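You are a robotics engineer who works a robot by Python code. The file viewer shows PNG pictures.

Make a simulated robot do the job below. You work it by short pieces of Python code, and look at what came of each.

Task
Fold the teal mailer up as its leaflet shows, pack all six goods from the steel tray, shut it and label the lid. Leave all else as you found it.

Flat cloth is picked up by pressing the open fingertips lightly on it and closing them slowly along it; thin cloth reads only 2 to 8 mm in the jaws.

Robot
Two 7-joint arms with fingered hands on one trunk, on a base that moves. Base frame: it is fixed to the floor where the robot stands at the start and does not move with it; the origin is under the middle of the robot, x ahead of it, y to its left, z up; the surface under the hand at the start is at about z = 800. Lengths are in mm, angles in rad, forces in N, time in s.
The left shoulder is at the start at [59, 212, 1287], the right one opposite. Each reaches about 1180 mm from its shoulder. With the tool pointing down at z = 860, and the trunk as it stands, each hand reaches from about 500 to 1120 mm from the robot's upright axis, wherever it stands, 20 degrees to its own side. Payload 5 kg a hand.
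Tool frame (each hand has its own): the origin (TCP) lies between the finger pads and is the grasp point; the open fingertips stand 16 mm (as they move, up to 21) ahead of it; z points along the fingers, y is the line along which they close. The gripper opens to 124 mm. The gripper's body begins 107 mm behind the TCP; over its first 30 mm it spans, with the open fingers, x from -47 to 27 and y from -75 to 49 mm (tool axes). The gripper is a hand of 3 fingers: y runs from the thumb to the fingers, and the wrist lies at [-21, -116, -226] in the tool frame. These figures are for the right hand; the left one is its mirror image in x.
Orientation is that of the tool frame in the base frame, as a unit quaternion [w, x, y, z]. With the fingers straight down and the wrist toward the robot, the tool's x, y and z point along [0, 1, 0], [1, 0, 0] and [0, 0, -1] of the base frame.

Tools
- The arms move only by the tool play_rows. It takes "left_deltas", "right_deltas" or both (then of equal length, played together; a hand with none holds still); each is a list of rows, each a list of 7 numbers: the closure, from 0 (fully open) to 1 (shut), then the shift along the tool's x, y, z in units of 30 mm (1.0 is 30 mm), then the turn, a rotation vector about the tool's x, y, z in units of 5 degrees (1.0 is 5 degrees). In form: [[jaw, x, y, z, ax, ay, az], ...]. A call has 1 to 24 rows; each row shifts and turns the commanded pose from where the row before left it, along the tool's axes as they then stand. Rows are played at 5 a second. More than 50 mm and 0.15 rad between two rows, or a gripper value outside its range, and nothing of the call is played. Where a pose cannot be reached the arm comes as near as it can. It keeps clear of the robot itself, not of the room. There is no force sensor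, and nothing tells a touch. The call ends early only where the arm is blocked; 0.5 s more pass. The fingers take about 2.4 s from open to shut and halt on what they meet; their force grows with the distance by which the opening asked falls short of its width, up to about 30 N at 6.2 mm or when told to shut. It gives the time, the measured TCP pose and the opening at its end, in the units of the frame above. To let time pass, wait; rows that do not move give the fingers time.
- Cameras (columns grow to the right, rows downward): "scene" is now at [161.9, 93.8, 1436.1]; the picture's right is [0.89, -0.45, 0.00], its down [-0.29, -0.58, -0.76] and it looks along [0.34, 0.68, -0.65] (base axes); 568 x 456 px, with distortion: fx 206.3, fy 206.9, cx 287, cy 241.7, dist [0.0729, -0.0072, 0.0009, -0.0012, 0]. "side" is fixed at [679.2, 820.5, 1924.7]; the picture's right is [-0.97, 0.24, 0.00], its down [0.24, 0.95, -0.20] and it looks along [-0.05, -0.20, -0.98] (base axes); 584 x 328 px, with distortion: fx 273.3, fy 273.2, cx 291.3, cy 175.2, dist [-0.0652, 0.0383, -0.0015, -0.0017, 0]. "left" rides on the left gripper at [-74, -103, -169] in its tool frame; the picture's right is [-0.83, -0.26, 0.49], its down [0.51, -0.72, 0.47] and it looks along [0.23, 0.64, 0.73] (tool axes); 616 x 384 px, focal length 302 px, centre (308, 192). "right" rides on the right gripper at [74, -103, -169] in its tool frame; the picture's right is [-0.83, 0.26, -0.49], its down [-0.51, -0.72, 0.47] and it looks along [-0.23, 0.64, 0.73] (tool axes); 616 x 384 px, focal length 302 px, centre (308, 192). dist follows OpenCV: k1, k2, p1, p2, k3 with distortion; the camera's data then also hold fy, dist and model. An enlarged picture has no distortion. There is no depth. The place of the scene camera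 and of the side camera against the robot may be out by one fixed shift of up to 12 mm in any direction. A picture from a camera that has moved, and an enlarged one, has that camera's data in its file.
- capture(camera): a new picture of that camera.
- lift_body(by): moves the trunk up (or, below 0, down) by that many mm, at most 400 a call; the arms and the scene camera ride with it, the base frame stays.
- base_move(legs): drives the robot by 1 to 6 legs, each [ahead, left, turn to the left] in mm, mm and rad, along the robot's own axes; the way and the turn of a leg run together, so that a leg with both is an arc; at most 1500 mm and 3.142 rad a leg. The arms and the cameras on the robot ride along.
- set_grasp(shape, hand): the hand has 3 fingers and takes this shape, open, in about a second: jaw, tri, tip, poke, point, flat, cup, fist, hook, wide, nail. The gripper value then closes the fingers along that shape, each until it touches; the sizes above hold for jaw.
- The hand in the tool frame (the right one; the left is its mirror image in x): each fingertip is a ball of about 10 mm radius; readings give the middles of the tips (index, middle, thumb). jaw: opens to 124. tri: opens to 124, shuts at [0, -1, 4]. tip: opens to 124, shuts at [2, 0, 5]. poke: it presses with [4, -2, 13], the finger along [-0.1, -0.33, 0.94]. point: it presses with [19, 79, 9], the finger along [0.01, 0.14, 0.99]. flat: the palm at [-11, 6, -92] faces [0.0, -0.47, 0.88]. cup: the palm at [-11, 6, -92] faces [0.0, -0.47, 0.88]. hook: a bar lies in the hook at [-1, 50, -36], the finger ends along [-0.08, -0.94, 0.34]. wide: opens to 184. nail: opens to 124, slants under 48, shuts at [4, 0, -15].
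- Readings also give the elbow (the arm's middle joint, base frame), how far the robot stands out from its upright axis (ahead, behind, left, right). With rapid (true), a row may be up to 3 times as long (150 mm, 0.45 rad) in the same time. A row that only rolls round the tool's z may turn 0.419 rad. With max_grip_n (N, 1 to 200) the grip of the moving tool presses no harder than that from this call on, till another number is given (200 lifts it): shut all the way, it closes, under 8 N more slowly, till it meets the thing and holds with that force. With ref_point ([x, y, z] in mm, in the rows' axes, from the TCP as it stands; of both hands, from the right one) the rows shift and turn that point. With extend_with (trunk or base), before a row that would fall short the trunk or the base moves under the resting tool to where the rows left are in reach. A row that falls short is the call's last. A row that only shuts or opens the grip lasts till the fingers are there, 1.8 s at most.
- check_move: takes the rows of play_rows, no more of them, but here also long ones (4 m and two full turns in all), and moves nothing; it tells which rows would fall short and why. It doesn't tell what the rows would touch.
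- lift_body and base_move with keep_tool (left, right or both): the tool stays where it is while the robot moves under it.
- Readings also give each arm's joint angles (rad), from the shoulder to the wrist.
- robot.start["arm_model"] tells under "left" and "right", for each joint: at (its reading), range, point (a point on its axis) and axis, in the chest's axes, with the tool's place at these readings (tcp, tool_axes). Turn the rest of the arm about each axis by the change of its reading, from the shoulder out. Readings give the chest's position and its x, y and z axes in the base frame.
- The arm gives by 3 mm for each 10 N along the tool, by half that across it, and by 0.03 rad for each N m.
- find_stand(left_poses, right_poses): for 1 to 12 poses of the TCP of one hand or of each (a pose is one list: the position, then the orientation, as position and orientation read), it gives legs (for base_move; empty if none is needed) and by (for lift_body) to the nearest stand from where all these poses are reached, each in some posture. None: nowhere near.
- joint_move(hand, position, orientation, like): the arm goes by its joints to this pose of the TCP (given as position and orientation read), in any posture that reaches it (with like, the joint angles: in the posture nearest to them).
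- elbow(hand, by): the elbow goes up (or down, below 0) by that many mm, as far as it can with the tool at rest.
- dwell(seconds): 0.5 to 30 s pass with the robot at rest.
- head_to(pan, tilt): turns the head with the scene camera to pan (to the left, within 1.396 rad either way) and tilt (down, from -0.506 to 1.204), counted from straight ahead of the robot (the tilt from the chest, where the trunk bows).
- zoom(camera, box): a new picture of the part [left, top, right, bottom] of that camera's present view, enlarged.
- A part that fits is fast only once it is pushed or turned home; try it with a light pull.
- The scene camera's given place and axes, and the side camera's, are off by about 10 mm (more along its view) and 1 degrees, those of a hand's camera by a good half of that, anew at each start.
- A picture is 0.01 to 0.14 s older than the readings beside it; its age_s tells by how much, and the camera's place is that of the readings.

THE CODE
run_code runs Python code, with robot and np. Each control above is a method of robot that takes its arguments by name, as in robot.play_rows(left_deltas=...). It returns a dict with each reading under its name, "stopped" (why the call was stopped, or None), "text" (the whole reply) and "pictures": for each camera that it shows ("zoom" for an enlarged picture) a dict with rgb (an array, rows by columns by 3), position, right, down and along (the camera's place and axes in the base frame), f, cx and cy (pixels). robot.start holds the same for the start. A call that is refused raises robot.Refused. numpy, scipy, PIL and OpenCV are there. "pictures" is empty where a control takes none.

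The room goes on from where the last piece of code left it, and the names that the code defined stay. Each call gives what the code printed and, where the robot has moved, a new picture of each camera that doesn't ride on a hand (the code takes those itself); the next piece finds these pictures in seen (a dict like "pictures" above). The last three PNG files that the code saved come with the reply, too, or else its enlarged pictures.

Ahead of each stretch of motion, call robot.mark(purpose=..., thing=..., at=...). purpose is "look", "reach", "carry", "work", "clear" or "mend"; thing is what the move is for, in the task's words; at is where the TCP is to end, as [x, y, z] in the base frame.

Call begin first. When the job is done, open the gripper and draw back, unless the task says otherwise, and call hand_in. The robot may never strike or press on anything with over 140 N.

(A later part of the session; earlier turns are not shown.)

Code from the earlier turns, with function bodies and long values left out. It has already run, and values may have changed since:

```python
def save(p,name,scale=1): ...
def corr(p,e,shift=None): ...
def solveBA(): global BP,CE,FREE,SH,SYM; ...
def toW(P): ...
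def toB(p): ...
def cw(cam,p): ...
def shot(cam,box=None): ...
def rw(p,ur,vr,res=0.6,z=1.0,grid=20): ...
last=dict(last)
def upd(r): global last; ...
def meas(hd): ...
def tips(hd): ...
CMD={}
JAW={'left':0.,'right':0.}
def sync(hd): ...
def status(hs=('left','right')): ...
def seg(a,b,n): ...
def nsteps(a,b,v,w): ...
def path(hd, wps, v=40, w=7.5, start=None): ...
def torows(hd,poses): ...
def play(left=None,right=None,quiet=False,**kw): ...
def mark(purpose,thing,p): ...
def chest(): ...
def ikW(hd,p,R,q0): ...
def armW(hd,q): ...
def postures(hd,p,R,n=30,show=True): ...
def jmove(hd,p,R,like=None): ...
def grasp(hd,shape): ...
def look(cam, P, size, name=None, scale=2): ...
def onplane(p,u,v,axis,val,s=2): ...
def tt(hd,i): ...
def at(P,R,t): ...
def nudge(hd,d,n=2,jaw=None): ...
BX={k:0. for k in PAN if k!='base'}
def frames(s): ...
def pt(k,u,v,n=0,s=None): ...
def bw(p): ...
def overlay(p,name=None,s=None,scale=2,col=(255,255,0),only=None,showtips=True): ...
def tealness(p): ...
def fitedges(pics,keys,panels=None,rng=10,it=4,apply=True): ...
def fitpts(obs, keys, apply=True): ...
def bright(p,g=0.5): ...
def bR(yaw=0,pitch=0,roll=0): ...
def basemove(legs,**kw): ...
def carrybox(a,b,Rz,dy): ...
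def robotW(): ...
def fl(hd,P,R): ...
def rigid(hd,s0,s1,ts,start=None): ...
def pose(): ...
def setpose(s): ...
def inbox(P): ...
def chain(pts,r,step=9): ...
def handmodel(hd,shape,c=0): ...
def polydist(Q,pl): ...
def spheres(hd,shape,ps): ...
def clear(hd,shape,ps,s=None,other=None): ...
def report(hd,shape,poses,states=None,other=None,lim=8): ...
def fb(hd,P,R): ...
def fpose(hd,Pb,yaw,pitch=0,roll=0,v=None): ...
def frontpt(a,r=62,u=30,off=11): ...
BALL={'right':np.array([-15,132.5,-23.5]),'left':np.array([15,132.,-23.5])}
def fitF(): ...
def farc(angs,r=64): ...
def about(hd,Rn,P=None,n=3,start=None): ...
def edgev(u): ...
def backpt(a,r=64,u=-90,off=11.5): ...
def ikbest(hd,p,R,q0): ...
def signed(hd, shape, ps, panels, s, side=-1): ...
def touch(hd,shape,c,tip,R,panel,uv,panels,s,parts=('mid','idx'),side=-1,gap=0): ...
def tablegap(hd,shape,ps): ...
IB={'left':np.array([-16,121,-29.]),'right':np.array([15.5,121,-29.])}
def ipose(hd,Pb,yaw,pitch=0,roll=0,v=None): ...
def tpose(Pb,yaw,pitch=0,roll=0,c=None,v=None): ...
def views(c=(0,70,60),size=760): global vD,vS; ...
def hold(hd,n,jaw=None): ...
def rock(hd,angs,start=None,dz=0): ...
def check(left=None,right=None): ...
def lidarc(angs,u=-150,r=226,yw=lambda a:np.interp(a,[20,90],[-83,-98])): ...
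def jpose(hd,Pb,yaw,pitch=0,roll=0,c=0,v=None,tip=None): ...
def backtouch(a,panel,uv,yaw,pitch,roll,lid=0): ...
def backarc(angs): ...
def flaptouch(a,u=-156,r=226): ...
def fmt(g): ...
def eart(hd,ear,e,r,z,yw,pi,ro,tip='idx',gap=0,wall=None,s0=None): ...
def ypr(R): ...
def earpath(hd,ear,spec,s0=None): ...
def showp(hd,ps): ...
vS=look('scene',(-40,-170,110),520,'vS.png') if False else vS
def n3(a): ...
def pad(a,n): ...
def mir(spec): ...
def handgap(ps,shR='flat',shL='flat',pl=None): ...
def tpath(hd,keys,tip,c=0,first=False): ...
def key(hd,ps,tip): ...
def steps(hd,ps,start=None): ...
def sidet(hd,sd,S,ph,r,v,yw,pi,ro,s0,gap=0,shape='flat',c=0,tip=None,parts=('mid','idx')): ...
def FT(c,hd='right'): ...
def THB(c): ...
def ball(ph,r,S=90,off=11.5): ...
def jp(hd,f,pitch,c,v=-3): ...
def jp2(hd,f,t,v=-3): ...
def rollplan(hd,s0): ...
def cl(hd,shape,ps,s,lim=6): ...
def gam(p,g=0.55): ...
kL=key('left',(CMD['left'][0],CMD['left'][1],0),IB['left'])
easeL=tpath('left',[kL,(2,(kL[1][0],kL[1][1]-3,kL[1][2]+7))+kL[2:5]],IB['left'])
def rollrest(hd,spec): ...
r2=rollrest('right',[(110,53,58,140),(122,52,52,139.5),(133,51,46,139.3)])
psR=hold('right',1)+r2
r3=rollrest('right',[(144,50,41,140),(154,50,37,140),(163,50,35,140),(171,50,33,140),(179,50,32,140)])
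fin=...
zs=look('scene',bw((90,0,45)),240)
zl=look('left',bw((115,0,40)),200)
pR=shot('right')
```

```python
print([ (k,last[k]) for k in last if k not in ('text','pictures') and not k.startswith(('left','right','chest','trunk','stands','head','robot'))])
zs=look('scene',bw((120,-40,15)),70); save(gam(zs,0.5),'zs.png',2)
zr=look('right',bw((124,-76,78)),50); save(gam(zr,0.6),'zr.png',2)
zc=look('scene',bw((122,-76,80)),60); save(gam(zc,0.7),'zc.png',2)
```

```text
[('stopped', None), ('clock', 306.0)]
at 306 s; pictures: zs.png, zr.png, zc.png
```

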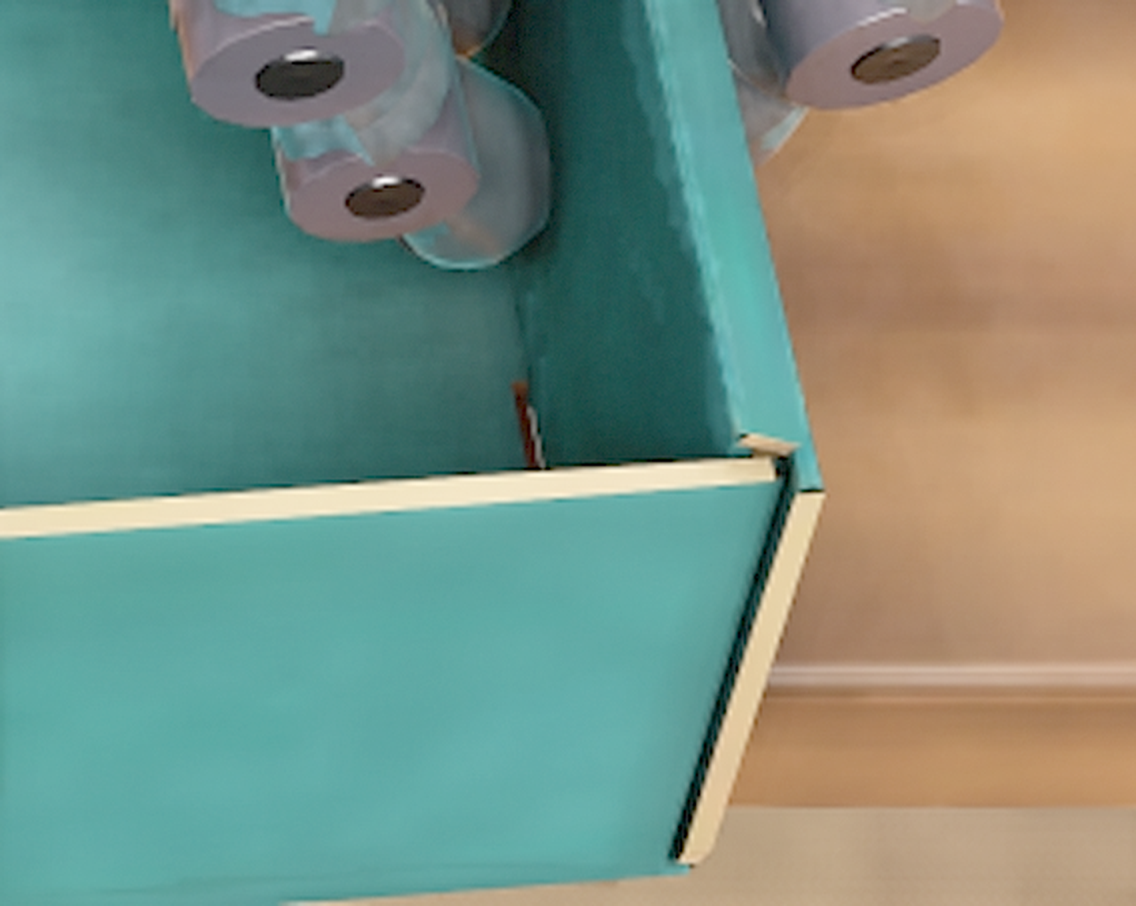

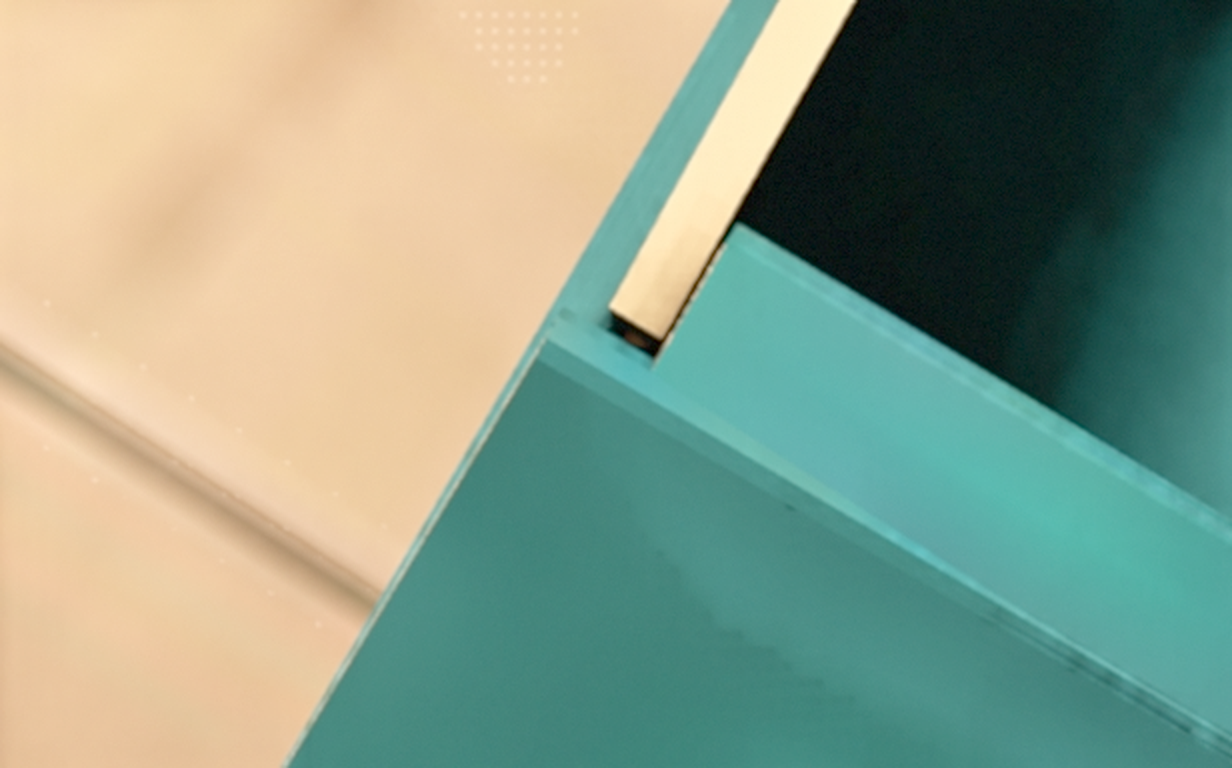

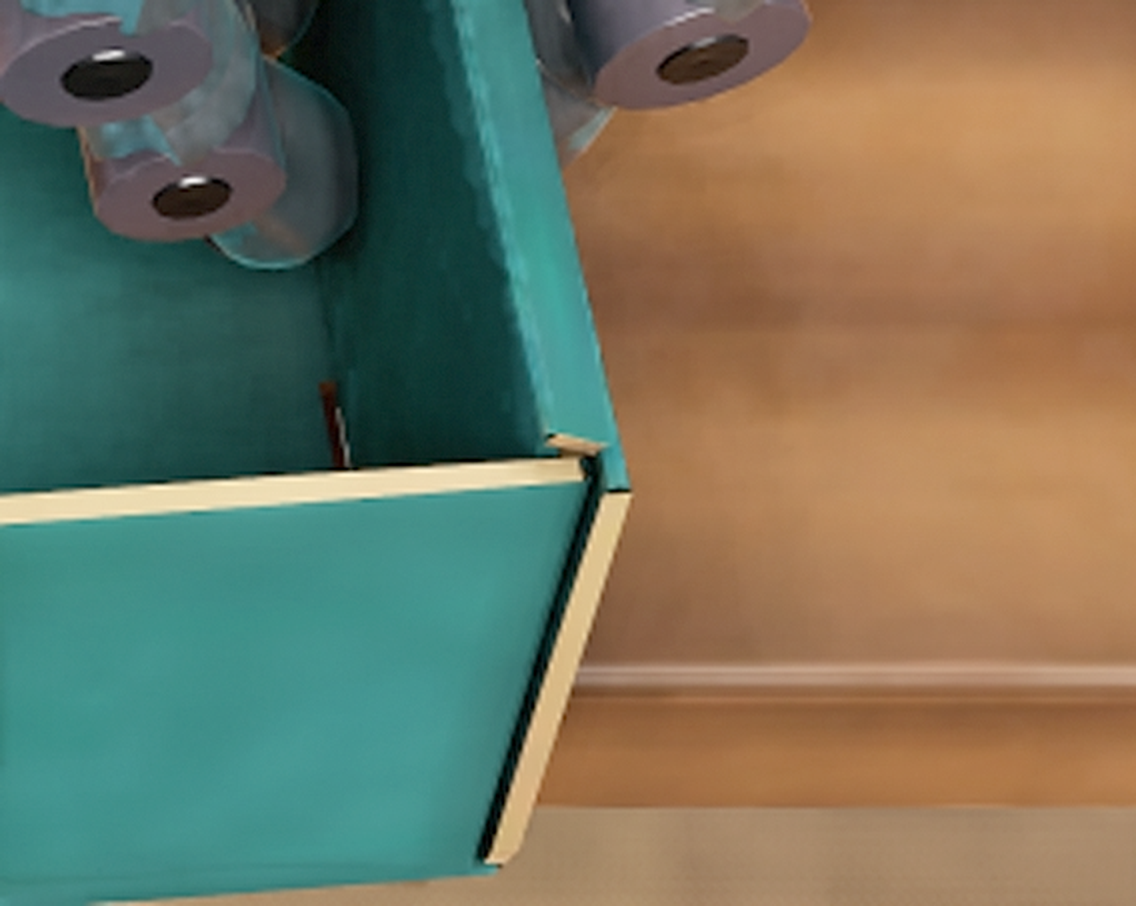

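```python
views((0,-190,110),560)
BX.update(SR=90,spR=70,IR=110,F=90,B=90.5,eBR=90,eFR=90)
fitedges([vS,vD],['x','y','yaw','B'],rng=8,it=5)
def allsph(hd,shape,ps):
    A=spheres(hd,shape,ps); return np.vstack([np.c_[np.array(v[0]),v[1]] if isinstance(v,tuple) else np.array(v) for v in A.values()])
def hgap(hd,shape,ps,oshape,ops=None):
    o='right' if hd=='left' else 'left'
    ops=ops or (CMD[o][0],CMD[o][1],JAW[o])
    A=allsph(o,oshape,ops); Bq=allsph(hd,shape,ps)
    return round(float((np.linalg.norm(A[:,None,:3]-Bq[None,:,:3],axis=2)-A[:,None,3]-Bq[None,:,3]).min()),1)
kL=key('left',(CMD['left'][0],CMD['left'][1],0),BALL['left']); print(kL)
toTop=tpath('left',[kL,(1,(-100,-6,102),-82,29,2),(3,(0,-44,114),-78,26,-3),(3,(110,-52,108),-74,22,-8),(2,(138,-48,98),-73,21,-9)],BALL['left'])
s=dict(BX)
for p in toTop: print(np.round(inbox(p[0]+p[1]@IB['left']),0),np.round(inbox(p[0]+p[1]@BALL['left']),0),cl('left','flat',p,s,14),hgap('left','flat',p,'jaw',(CMD['right'][0],CMD['right'][1],0.92)))
print(steps('left',toTop))
for z in (90,84,80):
    p=n3([fpose('left',(138,-48,z),-73,21+(90-z)/2,-9)])[0]; p=(p[0],p[1],0)
    print(z,cl('left','flat',p,s,10),hgap('left','flat',p,'jaw',(CMD['right'][0],CMD['right'][1],0.92)))
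print(check(left=toTop))
```

```text
fit {'x': -8.6, 'y': -239.8, 'yaw': -1.1, 'B': 88.9} n [216, 99] med 0.35
(0, (np.float64(-98.19829943158092), np.float64(1.3476096062538891), np.float64(84.09483717031486)), np.float64(-83.80337473080401), np.float64(30.000000000000018), np.float64(5.000000000000001), 0)
[-107.  -39.  101.] [-100.   -6.  102.] {} 145.2
[-89. -51. 108.] [-82. -19. 108.] {} 128.6
[-48. -67. 113.] [-41. -34. 113.] {} 91.2
[ -6. -77. 116.] [ -0. -44. 114.] {} 52.6
[ 34. -81. 116.] [ 40. -48. 113.] {} 19.6
[ 75. -84. 115.] [ 80. -51. 111.] {} 7.7
[105. -85. 113.] [110. -52. 108.] {'mid-spR': 12.6, 'mid-IR': 12.6} 9.2
[123. -84. 109.] [128. -51. 104.] {'mid-eFR': 13.7, 'mid-SR': 9.6, 'mid-spR': 9.0, 'mid-IR': 9.2, 'idx-spR': 13.6, 'idx-IR': 13.6} 10.8
[133. -81. 104.] [138. -48.  98.] {'mid-eFR': 11.9, 'mid-SR': 7.0, 'mid-spR': 6.9, 'mid-IR': 7.0, 'idx-F': 12.5, 'idx-SR': 11.1, 'idx-spR': 11.1, 'idx-IR': 11.2} 10.4
[(24, 2.8), (25, 2.0), (44, 1.8), (43, 1.8), (40, 2.3), (41, 2.4), (29, 1.7), (18, 1.0), (12, 0.5)]
90 {'mid-eFR': 4.2, 'mid-SR': -0.2, 'mid-spR': -0.6, 'mid-IR': -0.1, 'idx-F': 4.9, 'idx-eFR': 6.5, 'idx-SR': 3.7, 'idx-spR': 3.7, 'idx-IR': 3.8} 12.8
84 {'wrist-F': 9.5, 'mid-eFR': -2.1, 'mid-SR': -6.2, 'mid-spR': -6.8, 'mid-IR': -6.8, 'idx-F': -2.0, 'idx-eFR': -0.4, 'idx-SR': -2.3, 'idx-spR': -2.8, 'idx-IR': -2.1} 15.6
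80 {'palm-F': 6.6, 'wrist-F': -2.5, 'wrist-eFL': 4.2, 'mid-eFR': -5.9, 'mid-SR': -10.2, 'mid-spR': -10.9, 'mid-IR': -10.6, 'idx-F': -6.4, 'idx-eFR': -4.9, 'idx-SR': -6.8, 'idx-spR': -6.8, 'idx-IR': -5.3} 15.9
True
at 306 s; pictures: scene, side, 527_zoom.png, 529_zoom.png
```

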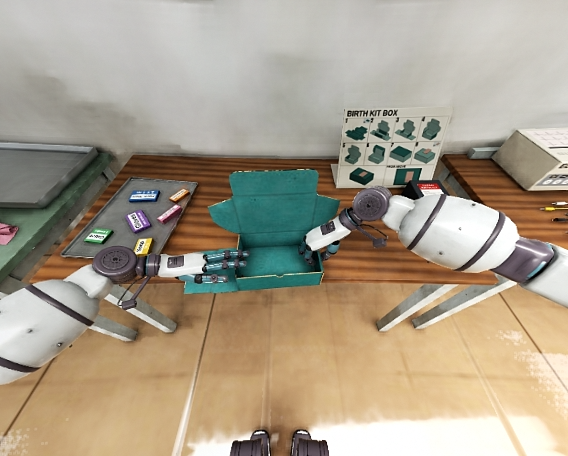

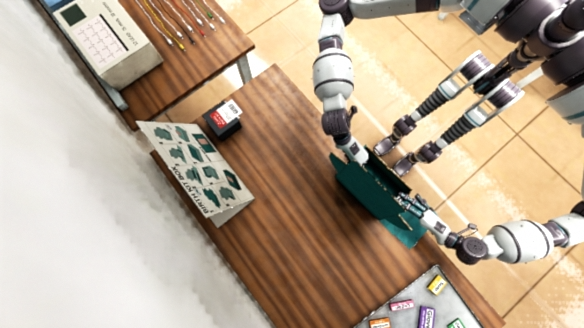

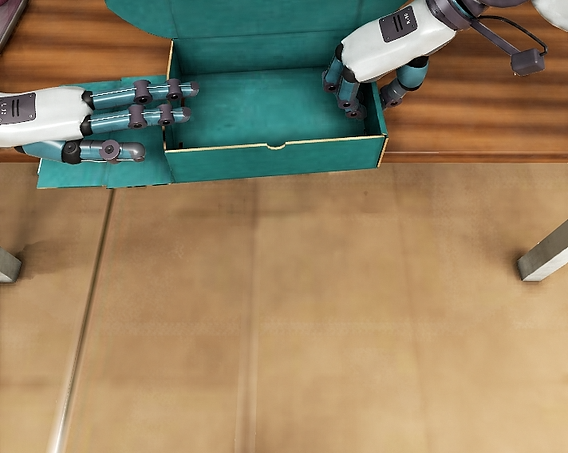

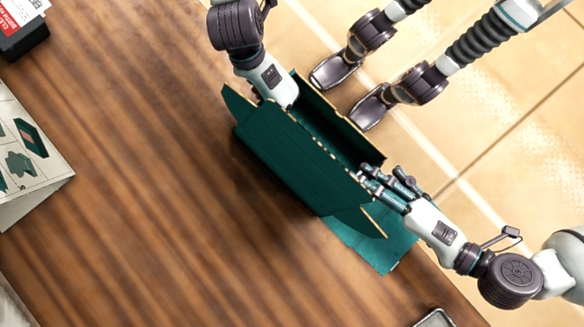

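```python
toTop=tpath('left',[kL,(1,(-100,-6,102),-82,28,2),(3,(0,-44,114),-78,20,-3),(3,(100,-52,110),-75,12,-7),(2,(120.5,-48,100),-74,10,-8)],BALL['left'])
for p in toTop[-5:]: print(np.round(inbox(p[0]+p[1]@BALL['left']),0),cl('left','flat',p,s,14),hgap('left','flat',p,'jaw',(CMD['right'][0],CMD['right'][1],0.92)))
mark('work','top of the right inner wall of the teal mailer',toTop[-1][0])
play(left=toTop)
play(right=hold('right',1),max_grip_n=10)
print(np.round(inbox(tips('left')[1]),1))
zs=look('scene',bw((112,-45,75)),110); overlay(gam(zs,0.7),'zs.png',only=['spR','F'])
zr=look('right',bw((122,-50,85)),90); overlay(gam(zr,0.7),'zr.png',only=['spR','F'])
```

```text
[ 37. -48. 113.] {} 21.5
[ 75. -51. 112.] {} 8.0
[100. -52. 110.] {} 7.8
[114. -51. 106.] {'mid-spR': 9.1, 'mid-IR': 9.1} 7.4
[120. -48. 100.] {'mid-eFR': 8.7, 'mid-SR': 5.8, 'mid-spR': 2.6, 'mid-IR': 2.6, 'idx-F': 13.6, 'idx-spR': 11.1, 'idx-IR': 11.1} 5.9
left p [  -6.9 -341.3   54. ] ypr [-75.3  10.2  -7.7] err [-0.4 -1.3 -2.2] [ 0.3 -0.1 -0.1] w 119.0 flat elb [-545. -537.  152.] q [ 0.78  0.73 -0.78  2.22  1.11 -1.07 -0.19]
   tips [[102.9, -325.0, 108.0], [108.4, -292.2, 97.7], [58.4, -368.2, 129.4]] tool [[-16.4, 118.1, -31.8], [15.3, 129.7, -23.4], [-50.8, 68.7, -58.0]]
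right p [ 115.7 -250.8   34.2] ypr [88.2  0.1  0.1] err [-1.6 -0.4  4.2] [-0.1  0.1 -0.2] w 12.7 jaw elb [ 537. -553.  288.] q [ 1.29  0.89 -1.2   1.9   1.6  -1.06 -0.84]
   tips [[102.4, -258.7, 31.0], [101.9, -234.7, 31.7], [127.7, -250.8, 31.7]] tool [[8.3, 13.1, 3.2], [-15.6, 14.3, 2.5], [-0.4, -12.0, 2.5]]
[117.9 -50.7  99. ]
at 309 s; pictures: scene, side, zs.png, zr.png
```

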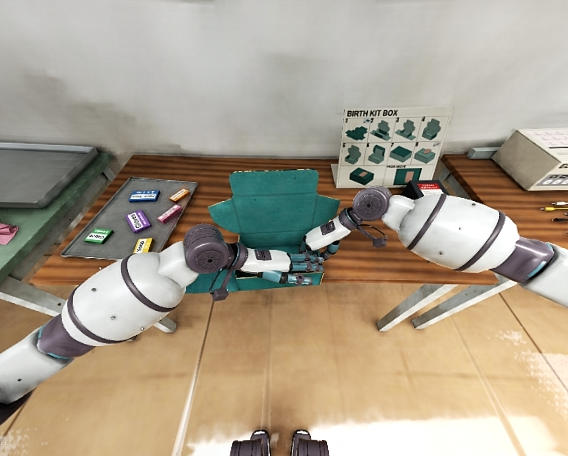

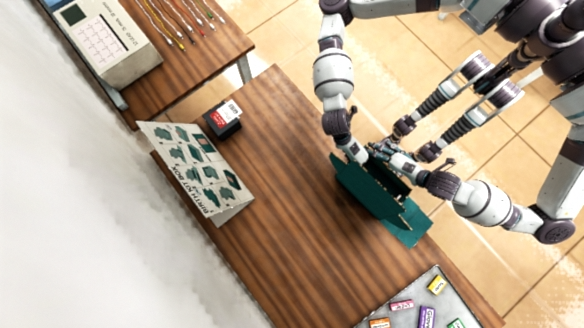

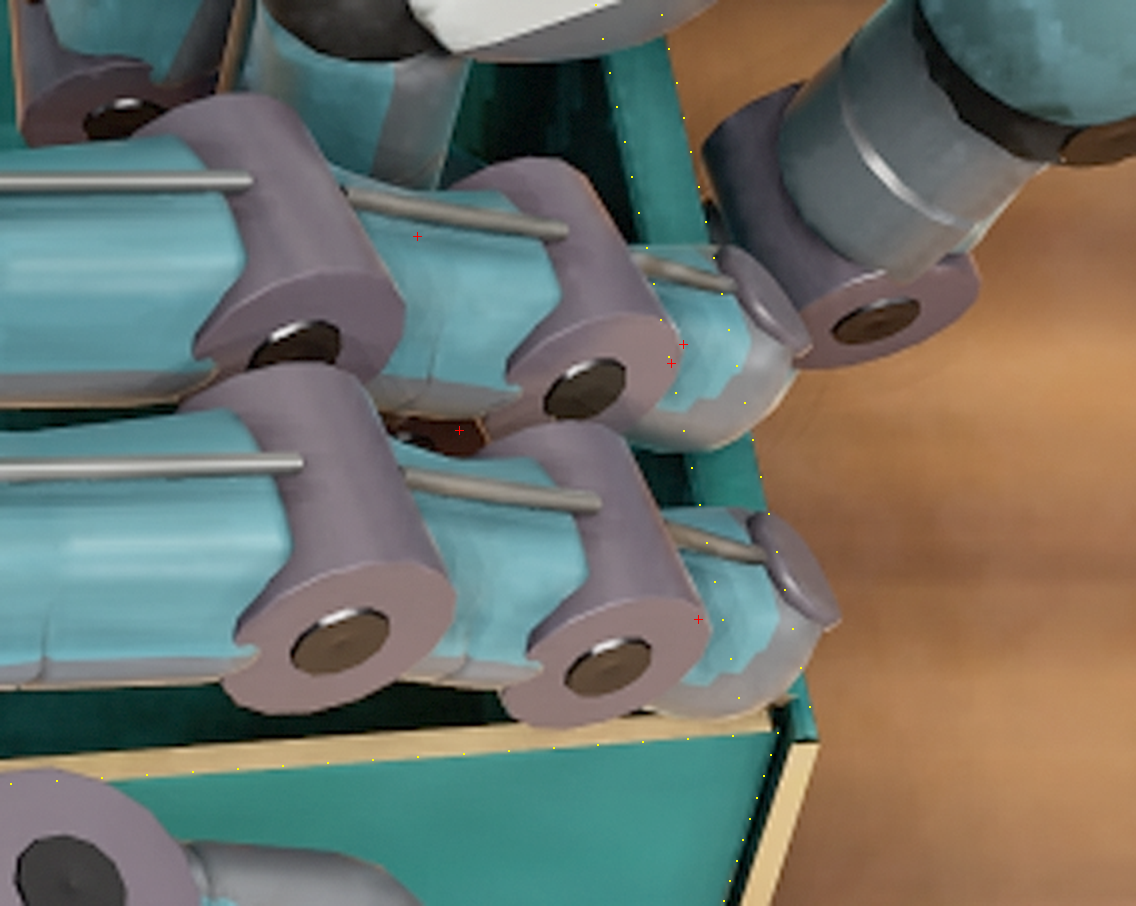

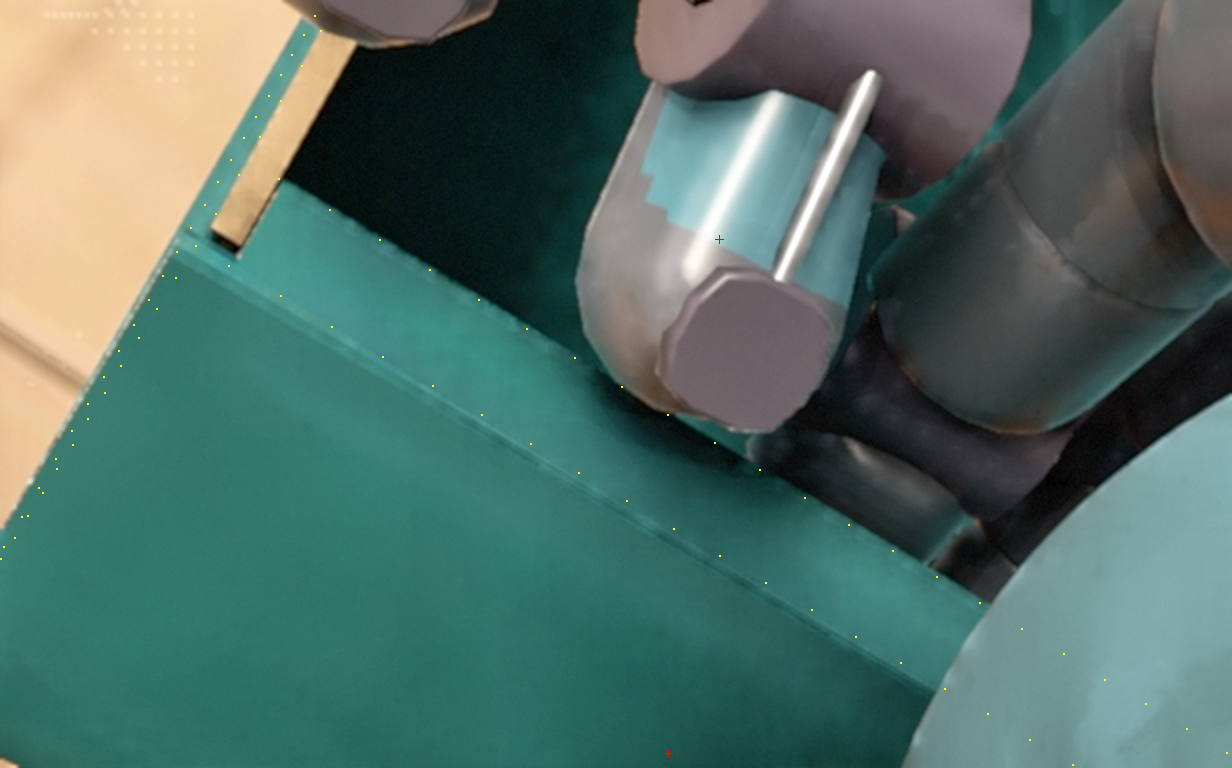

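```python
kL=key('left',(CMD['left'][0],CMD['left'][1],0),BALL['left'])
P0=np.array(kL[1])
prs=tpath('left',[kL,(1,P0+[1.5,1,-5])+kL[2:5],(3,P0+[1.5,1,-33])+kL[2:5]],BALL['left'])
play(left=prs+[prs[-1]])
status(('right',))
print(np.round(inbox(tips('left')[1]),1))
zs=look('scene',bw((112,-45,75)),110); overlay(gam(zs,0.7),'zs.png',only=['spR','F'])
zr=look('right',bw((122,-50,85)),90); overlay(gam(zr,0.7),'zr.png',only=['spR','F'])
```

```text
left p [  -4.3 -339.2   29. ] ypr [-75.4  13.1  -7.5] err [ 0.7 -0.1  5.8] [ 1.2 -2.9 -0.2] w 0.0 flat elb [-550. -556.  145.] q [ 0.73  0.74 -0.78  2.17  1.12 -0.97 -0.27]
   tips [[105.7, -322.8, 91.3], [113.1, -289.4, 84.8], [57.2, -367.4, 107.0]] tool [[-16.4, 121.8, -33.8], [15.1, 135.5, -28.0], [-50.8, 68.7, -58.0]]
right p [ 118.  -250.7   33.3] ypr [88.  0.  0.] err [ 0.6 -0.3  3.3] [ 0.   0.  -0.3] w 11.5 jaw elb [ 535. -556.  290.] q [ 1.29  0.89 -1.2   1.89  1.6  -1.06 -0.85]
   tips [[106.0, -258.2, 29.6], [106.3, -234.8, 31.3], [131.9, -251.4, 31.1]] tool [[7.9, 11.7, 3.7], [-15.5, 12.2, 2.0], [0.2, -13.9, 2.2]]
[122.7 -47.2  84.8]
at 310 s; pictures: scene, side, zs.png, zr.png
```

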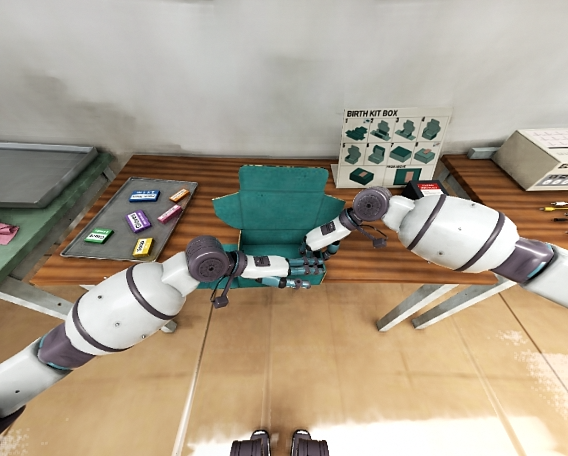

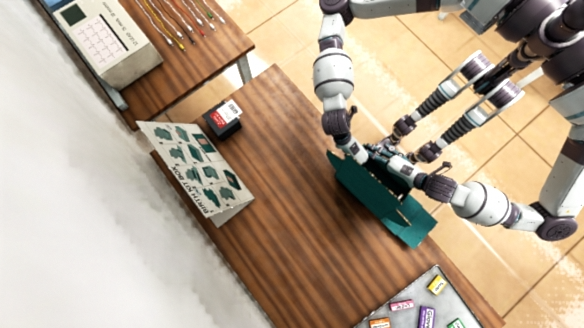

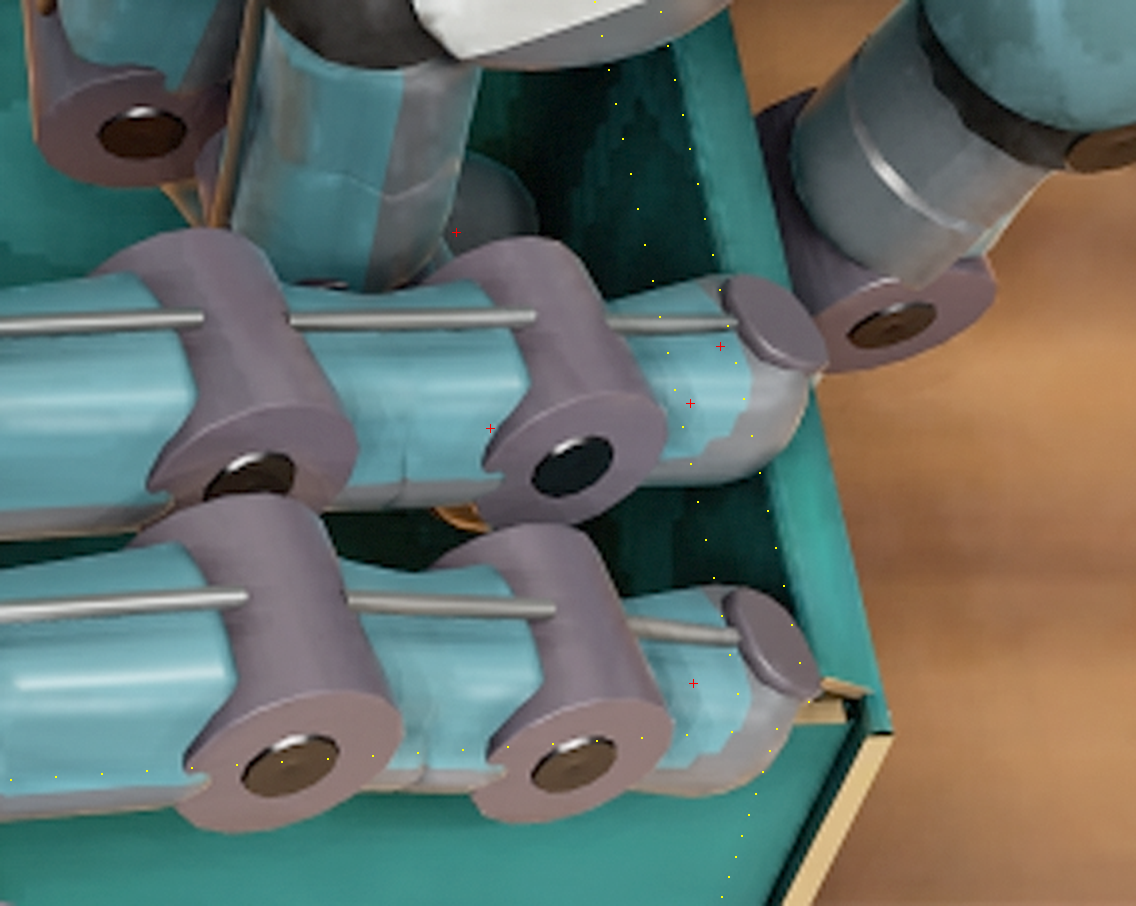

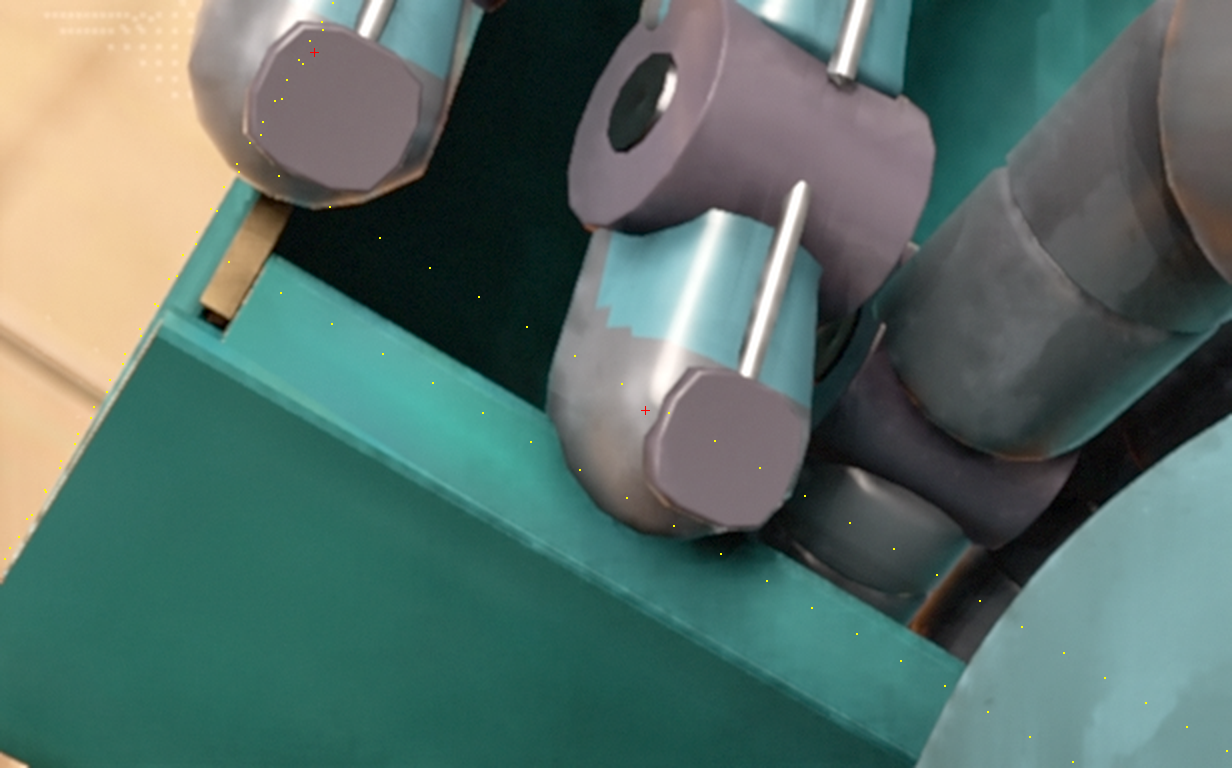

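```python
kL=key('left',(CMD['left'][0],CMD['left'][1],0),BALL['left']); print(kL)
q=np.array(last['left_joint angles'])
for yw,pi in [(-10,-5),(-15,-5),(-15,5),(-25,-5),(-15,-15),(0,0)]:
    p=fpose('left',(123,-50,96),yw,pi,0); r=ikbest('left',p[0],p[1],q)
    print(yw,pi,np.round(r[0],2),round(r[1],3),hgap('left','flat',(p[0],p[1],0),'jaw',(CMD['right'][0],CMD['right'][1],0.92)),cl('left','flat',(p[0],p[1],0),BX,14))
re=tpath('left',[kL,(2,(120,-48,100),-74,10,-8),(2,(120,-53,108),-63,8,-6),(6,(123,-52,103),-15,-2,0)],BALL['left'])
print(steps('left',re)); print([hgap('left','flat',p,'jaw',(CMD['right'][0],CMD['right'][1],0.92)) for p in re])
print(check(left=re))
```

```text
(0, (np.float64(122.00000000000001), np.float64(-46.999999999999964), np.float64(66.99999999999999)), np.float64(-73.99999999999999), np.float64(10.000000000000002), np.float64(-8.000000000000005), 0)
-10 -5 [ 0.52  0.   -0.92  2.34 -0.34 -2.    0.63] 0.0 26.8 {'mid-eFR': 4.0, 'mid-SR': 1.4, 'mid-spR': -2.1, 'mid-IR': -2.1}
-15 -5 [ 0.63  0.12 -0.97  2.37 -0.16 -2.01  0.73] 0.0 27.7 {'mid-eFR': 4.0, 'mid-SR': 1.3, 'mid-spR': -2.0, 'mid-IR': -2.0}
-15 5 [ 0.49  0.16 -1.    2.38 -0.37 -1.77  0.69] 0.0 27.9 {'mid-eFR': 4.4, 'mid-SR': 1.7, 'mid-spR': -1.6, 'mid-IR': -1.6}
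-25 -5 [ 0.71  0.25 -0.97  2.41  0.07 -1.93  0.72] 0.0 26.0 {'mid-eFR': 3.9, 'mid-SR': 1.2, 'mid-spR': -1.9, 'mid-IR': -1.9}
-15 -15 [ 1.23  0.32 -1.3   2.32  0.6  -2.    1.42] 0.0 24.6 {'mid-eFR': 3.6, 'mid-SR': 1.0, 'mid-spR': -2.4, 'mid-IR': -2.4}
0 0 [ 0.55  0.   -1.04  2.27 -0.49 -2.    0.85] 0.0 21.7 {'mid-eFR': 4.2, 'mid-SR': 1.7, 'mid-spR': -1.9, 'mid-IR': -1.9}
[(21, 0.0), (12, 0.0), (13, 4.2), (18, 7.5), (15, 6.9), (16, 7.4), (18, 8.0), (19, 8.5), (21, 9.2), (22, 9.8)]
[8.7, 5.9, 10.1, 15.5, 17.9, 20.2, 21.9, 22.9, 24.0, 25.4]
True
at 310 s; pictures: scene, side
```

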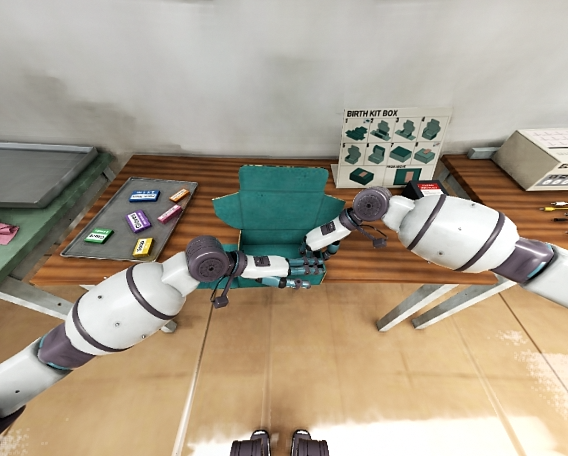

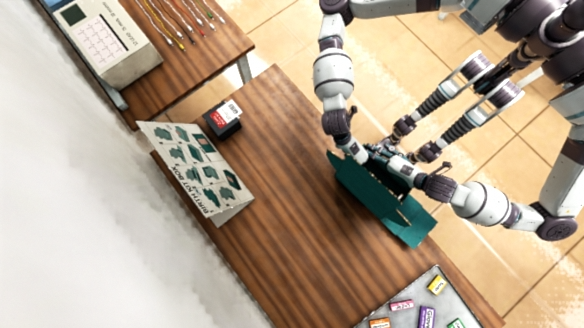

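```python
re=tpath('left',[kL,(2,(120,-48,100),-74,10,-8),(2,(120,-53,108),-62,9,-6),(7,(123,-50,101),-15,5,0)],BALL['left'])
print(steps('left',re))
mark('mend','top of the right inner wall of the teal mailer',re[-1][0])
play(left=re)
status(('right',))
print(np.round(inbox(tips('left')[1]),1))
views((40,-190,110),560)
fitedges([vS,vD],['x','y','yaw','B'],rng=8,it=5)
zd=look('side',bw((112,-45,75)),150); overlay(gam(zd,0.7),'zd.png',only=['spR','F'])
zs=look('scene',bw((112,-45,75)),110); overlay(gam(zs,0.7),'zs.png',only=['spR','F'])
zr=look('right',bw((122,-50,85)),90); overlay(gam(zr,0.7),'zr.png',only=['spR','F'])
```

```text
[(21, 0.0), (12, 0.0), (14, 4.6), (19, 7.9), (14, 6.5), (14, 6.6), (15, 6.8), (15, 6.9), (15, 7.0), (16, 7.2), (17, 7.3)]
left p [  91.3 -422.8   65.1] ypr [-15.9   5.3   0.1] err [-0.5 -2.1 -1. ] [ 0.3 -0.   0.2] w 0.0 flat elb [-305. -649.   16.] q [ 0.52  0.18 -1.03  2.39 -0.36 -1.8   0.72]
   tips [[138.1, -318.7, 101.8], [111.7, -296.0, 100.8], [157.5, -376.2, 129.2]] tool [[-16.4, 115.9, -26.1], [15.3, 130.3, -23.7], [-50.8, 68.7, -58.0]]
right p [ 116.2 -250.9   33. ] ypr [88.2  0.1  0.1] err [-1.1 -0.5  3. ] [-0.1  0.1 -0.2] w 10.6 jaw elb [ 539. -554.  291.] q [ 1.29  0.89 -1.2   1.9   1.6  -1.06 -0.84]
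   tips [[103.7, -258.9, 29.0], [103.9, -235.2, 30.0], [129.9, -251.3, 30.0]] tool [[8.3, 12.3, 4.0], [-15.3, 12.8, 3.0], [-0.1, -13.7, 3.0]]
[121.3 -53.8 100.8]
fit {'x': -8.3, 'y': -240.0, 'yaw': -1.2, 'B': 88.3} n [169, 93] med 0.33
at 313 s; pictures: scene, side, zd.png, zs.png, zr.png
```

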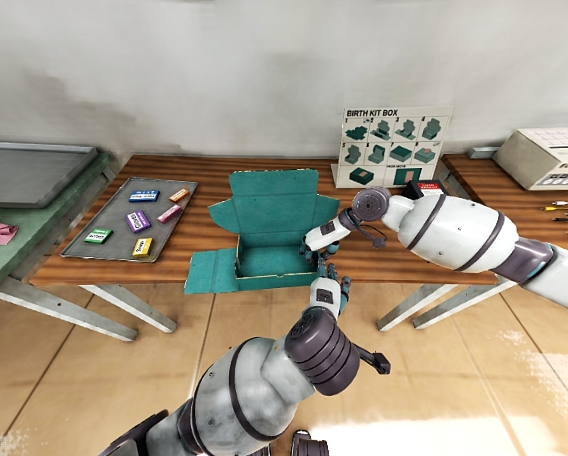

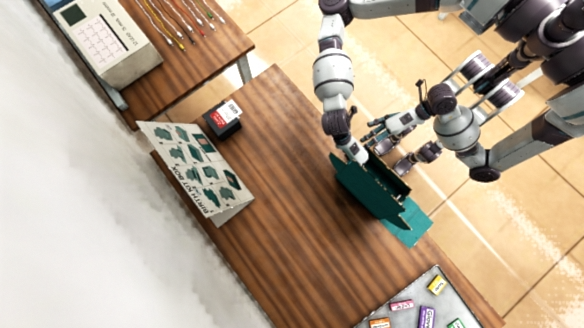

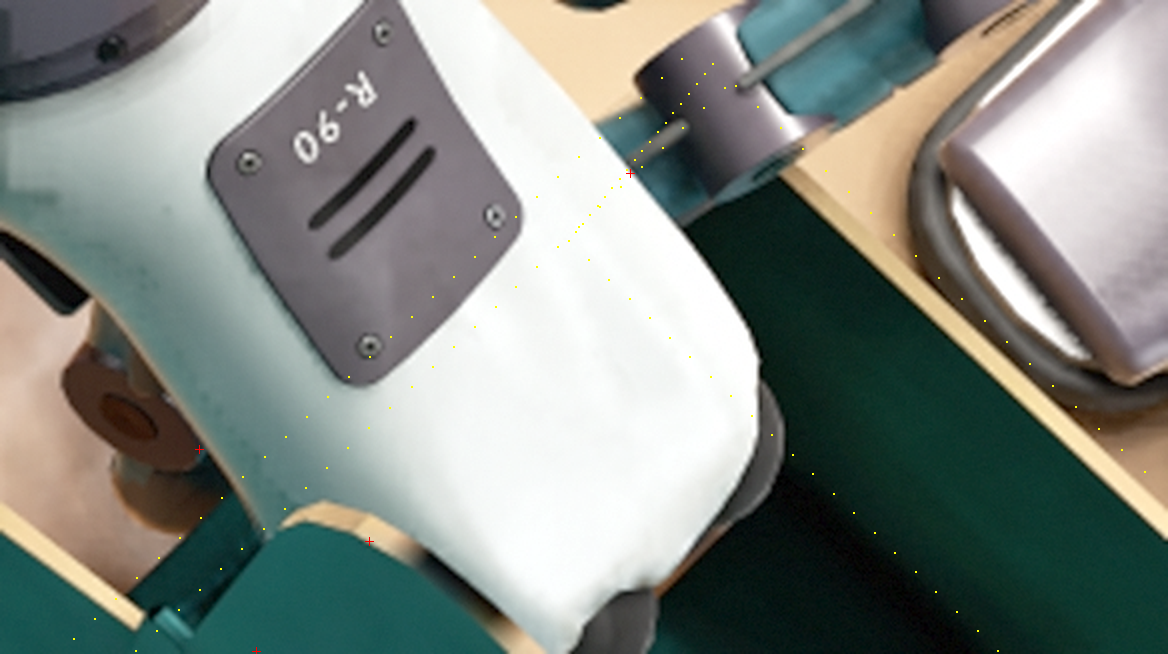

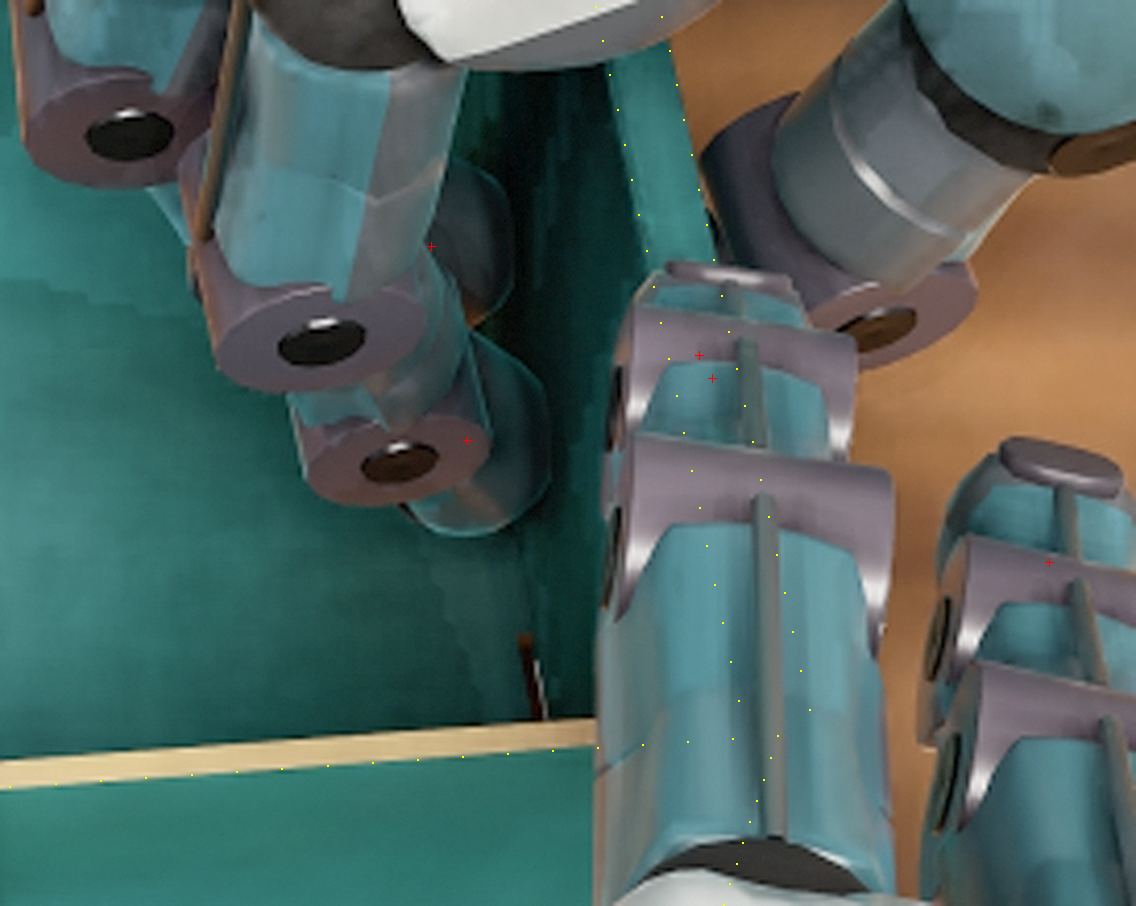

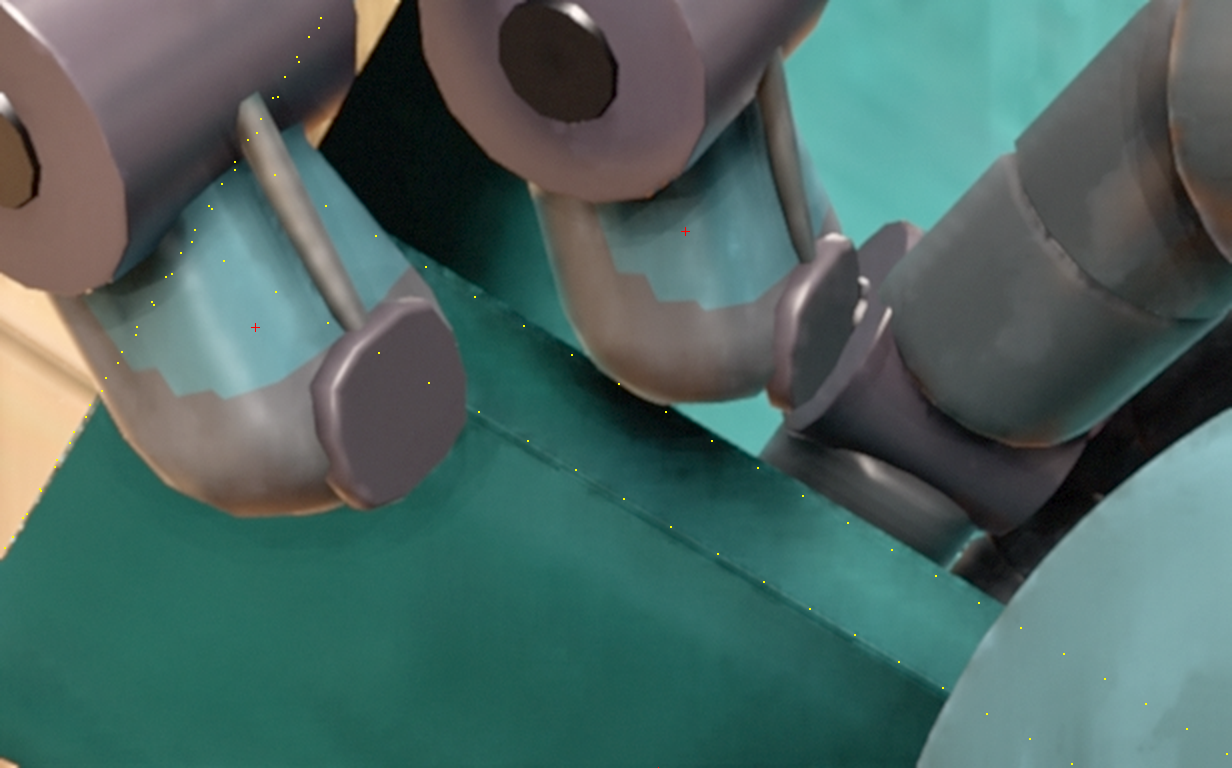

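```python
kL=key('left',(CMD['left'][0],CMD['left'][1],0),BALL['left'])
P0=np.array(kL[1]); print(P0)
prs=tpath('left',[kL,(1,P0+[1.7,4,-5])+kL[2:5],(3,P0+[0.5,-1,-36])+kL[2:5]],BALL['left'])
play(left=prs+[prs[-1]])
status(('right',))
print(np.round(inbox(tips('left')[1]),1))
zs=look('scene',bw((112,-45,75)),110); overlay(gam(zs,0.7),'zs.png',only=['spR','F'])
zr=look('right',bw((122,-50,85)),90); overlay(gam(zr,0.7),'zr.png',only=['spR','F'])
```

```text
[122.76 -49.66 101.  ]
left p [  92.5 -421.8   37. ] ypr [-16.6   8.3   0.6] err [ 0.2 -0.   6.9] [ 3.3 -0.4 -0.4] w 0.0 flat elb [-333. -665.   18.] q [ 0.49  0.23 -1.06  2.35 -0.42 -1.67  0.77]
   tips [[140.2, -320.2, 79.4], [117.3, -290.8, 93.0], [158.8, -379.3, 103.8]] tool [[-16.4, 115.9, -26.1], [14.0, 139.3, -36.1], [-50.8, 68.7, -58.0]]
right p [ 116.3 -251.2   32.9] ypr [88.2  0.1 -0. ] err [-1.1 -0.8  2.9] [ 0.   0.1 -0.2] w 10.5 jaw elb [ 537. -553.  294.] q [ 1.28  0.89 -1.2   1.89  1.6  -1.06 -0.85]
   tips [[103.7, -259.1, 28.9], [104.0, -235.5, 29.9], [130.0, -251.6, 29.9]] tool [[8.3, 12.3, 4.0], [-15.3, 12.8, 3.0], [-0.1, -13.7, 3.0]]
[126.6 -48.2  93. ]
at 315 s; pictures: scene, side, zs.png, zr.png
```

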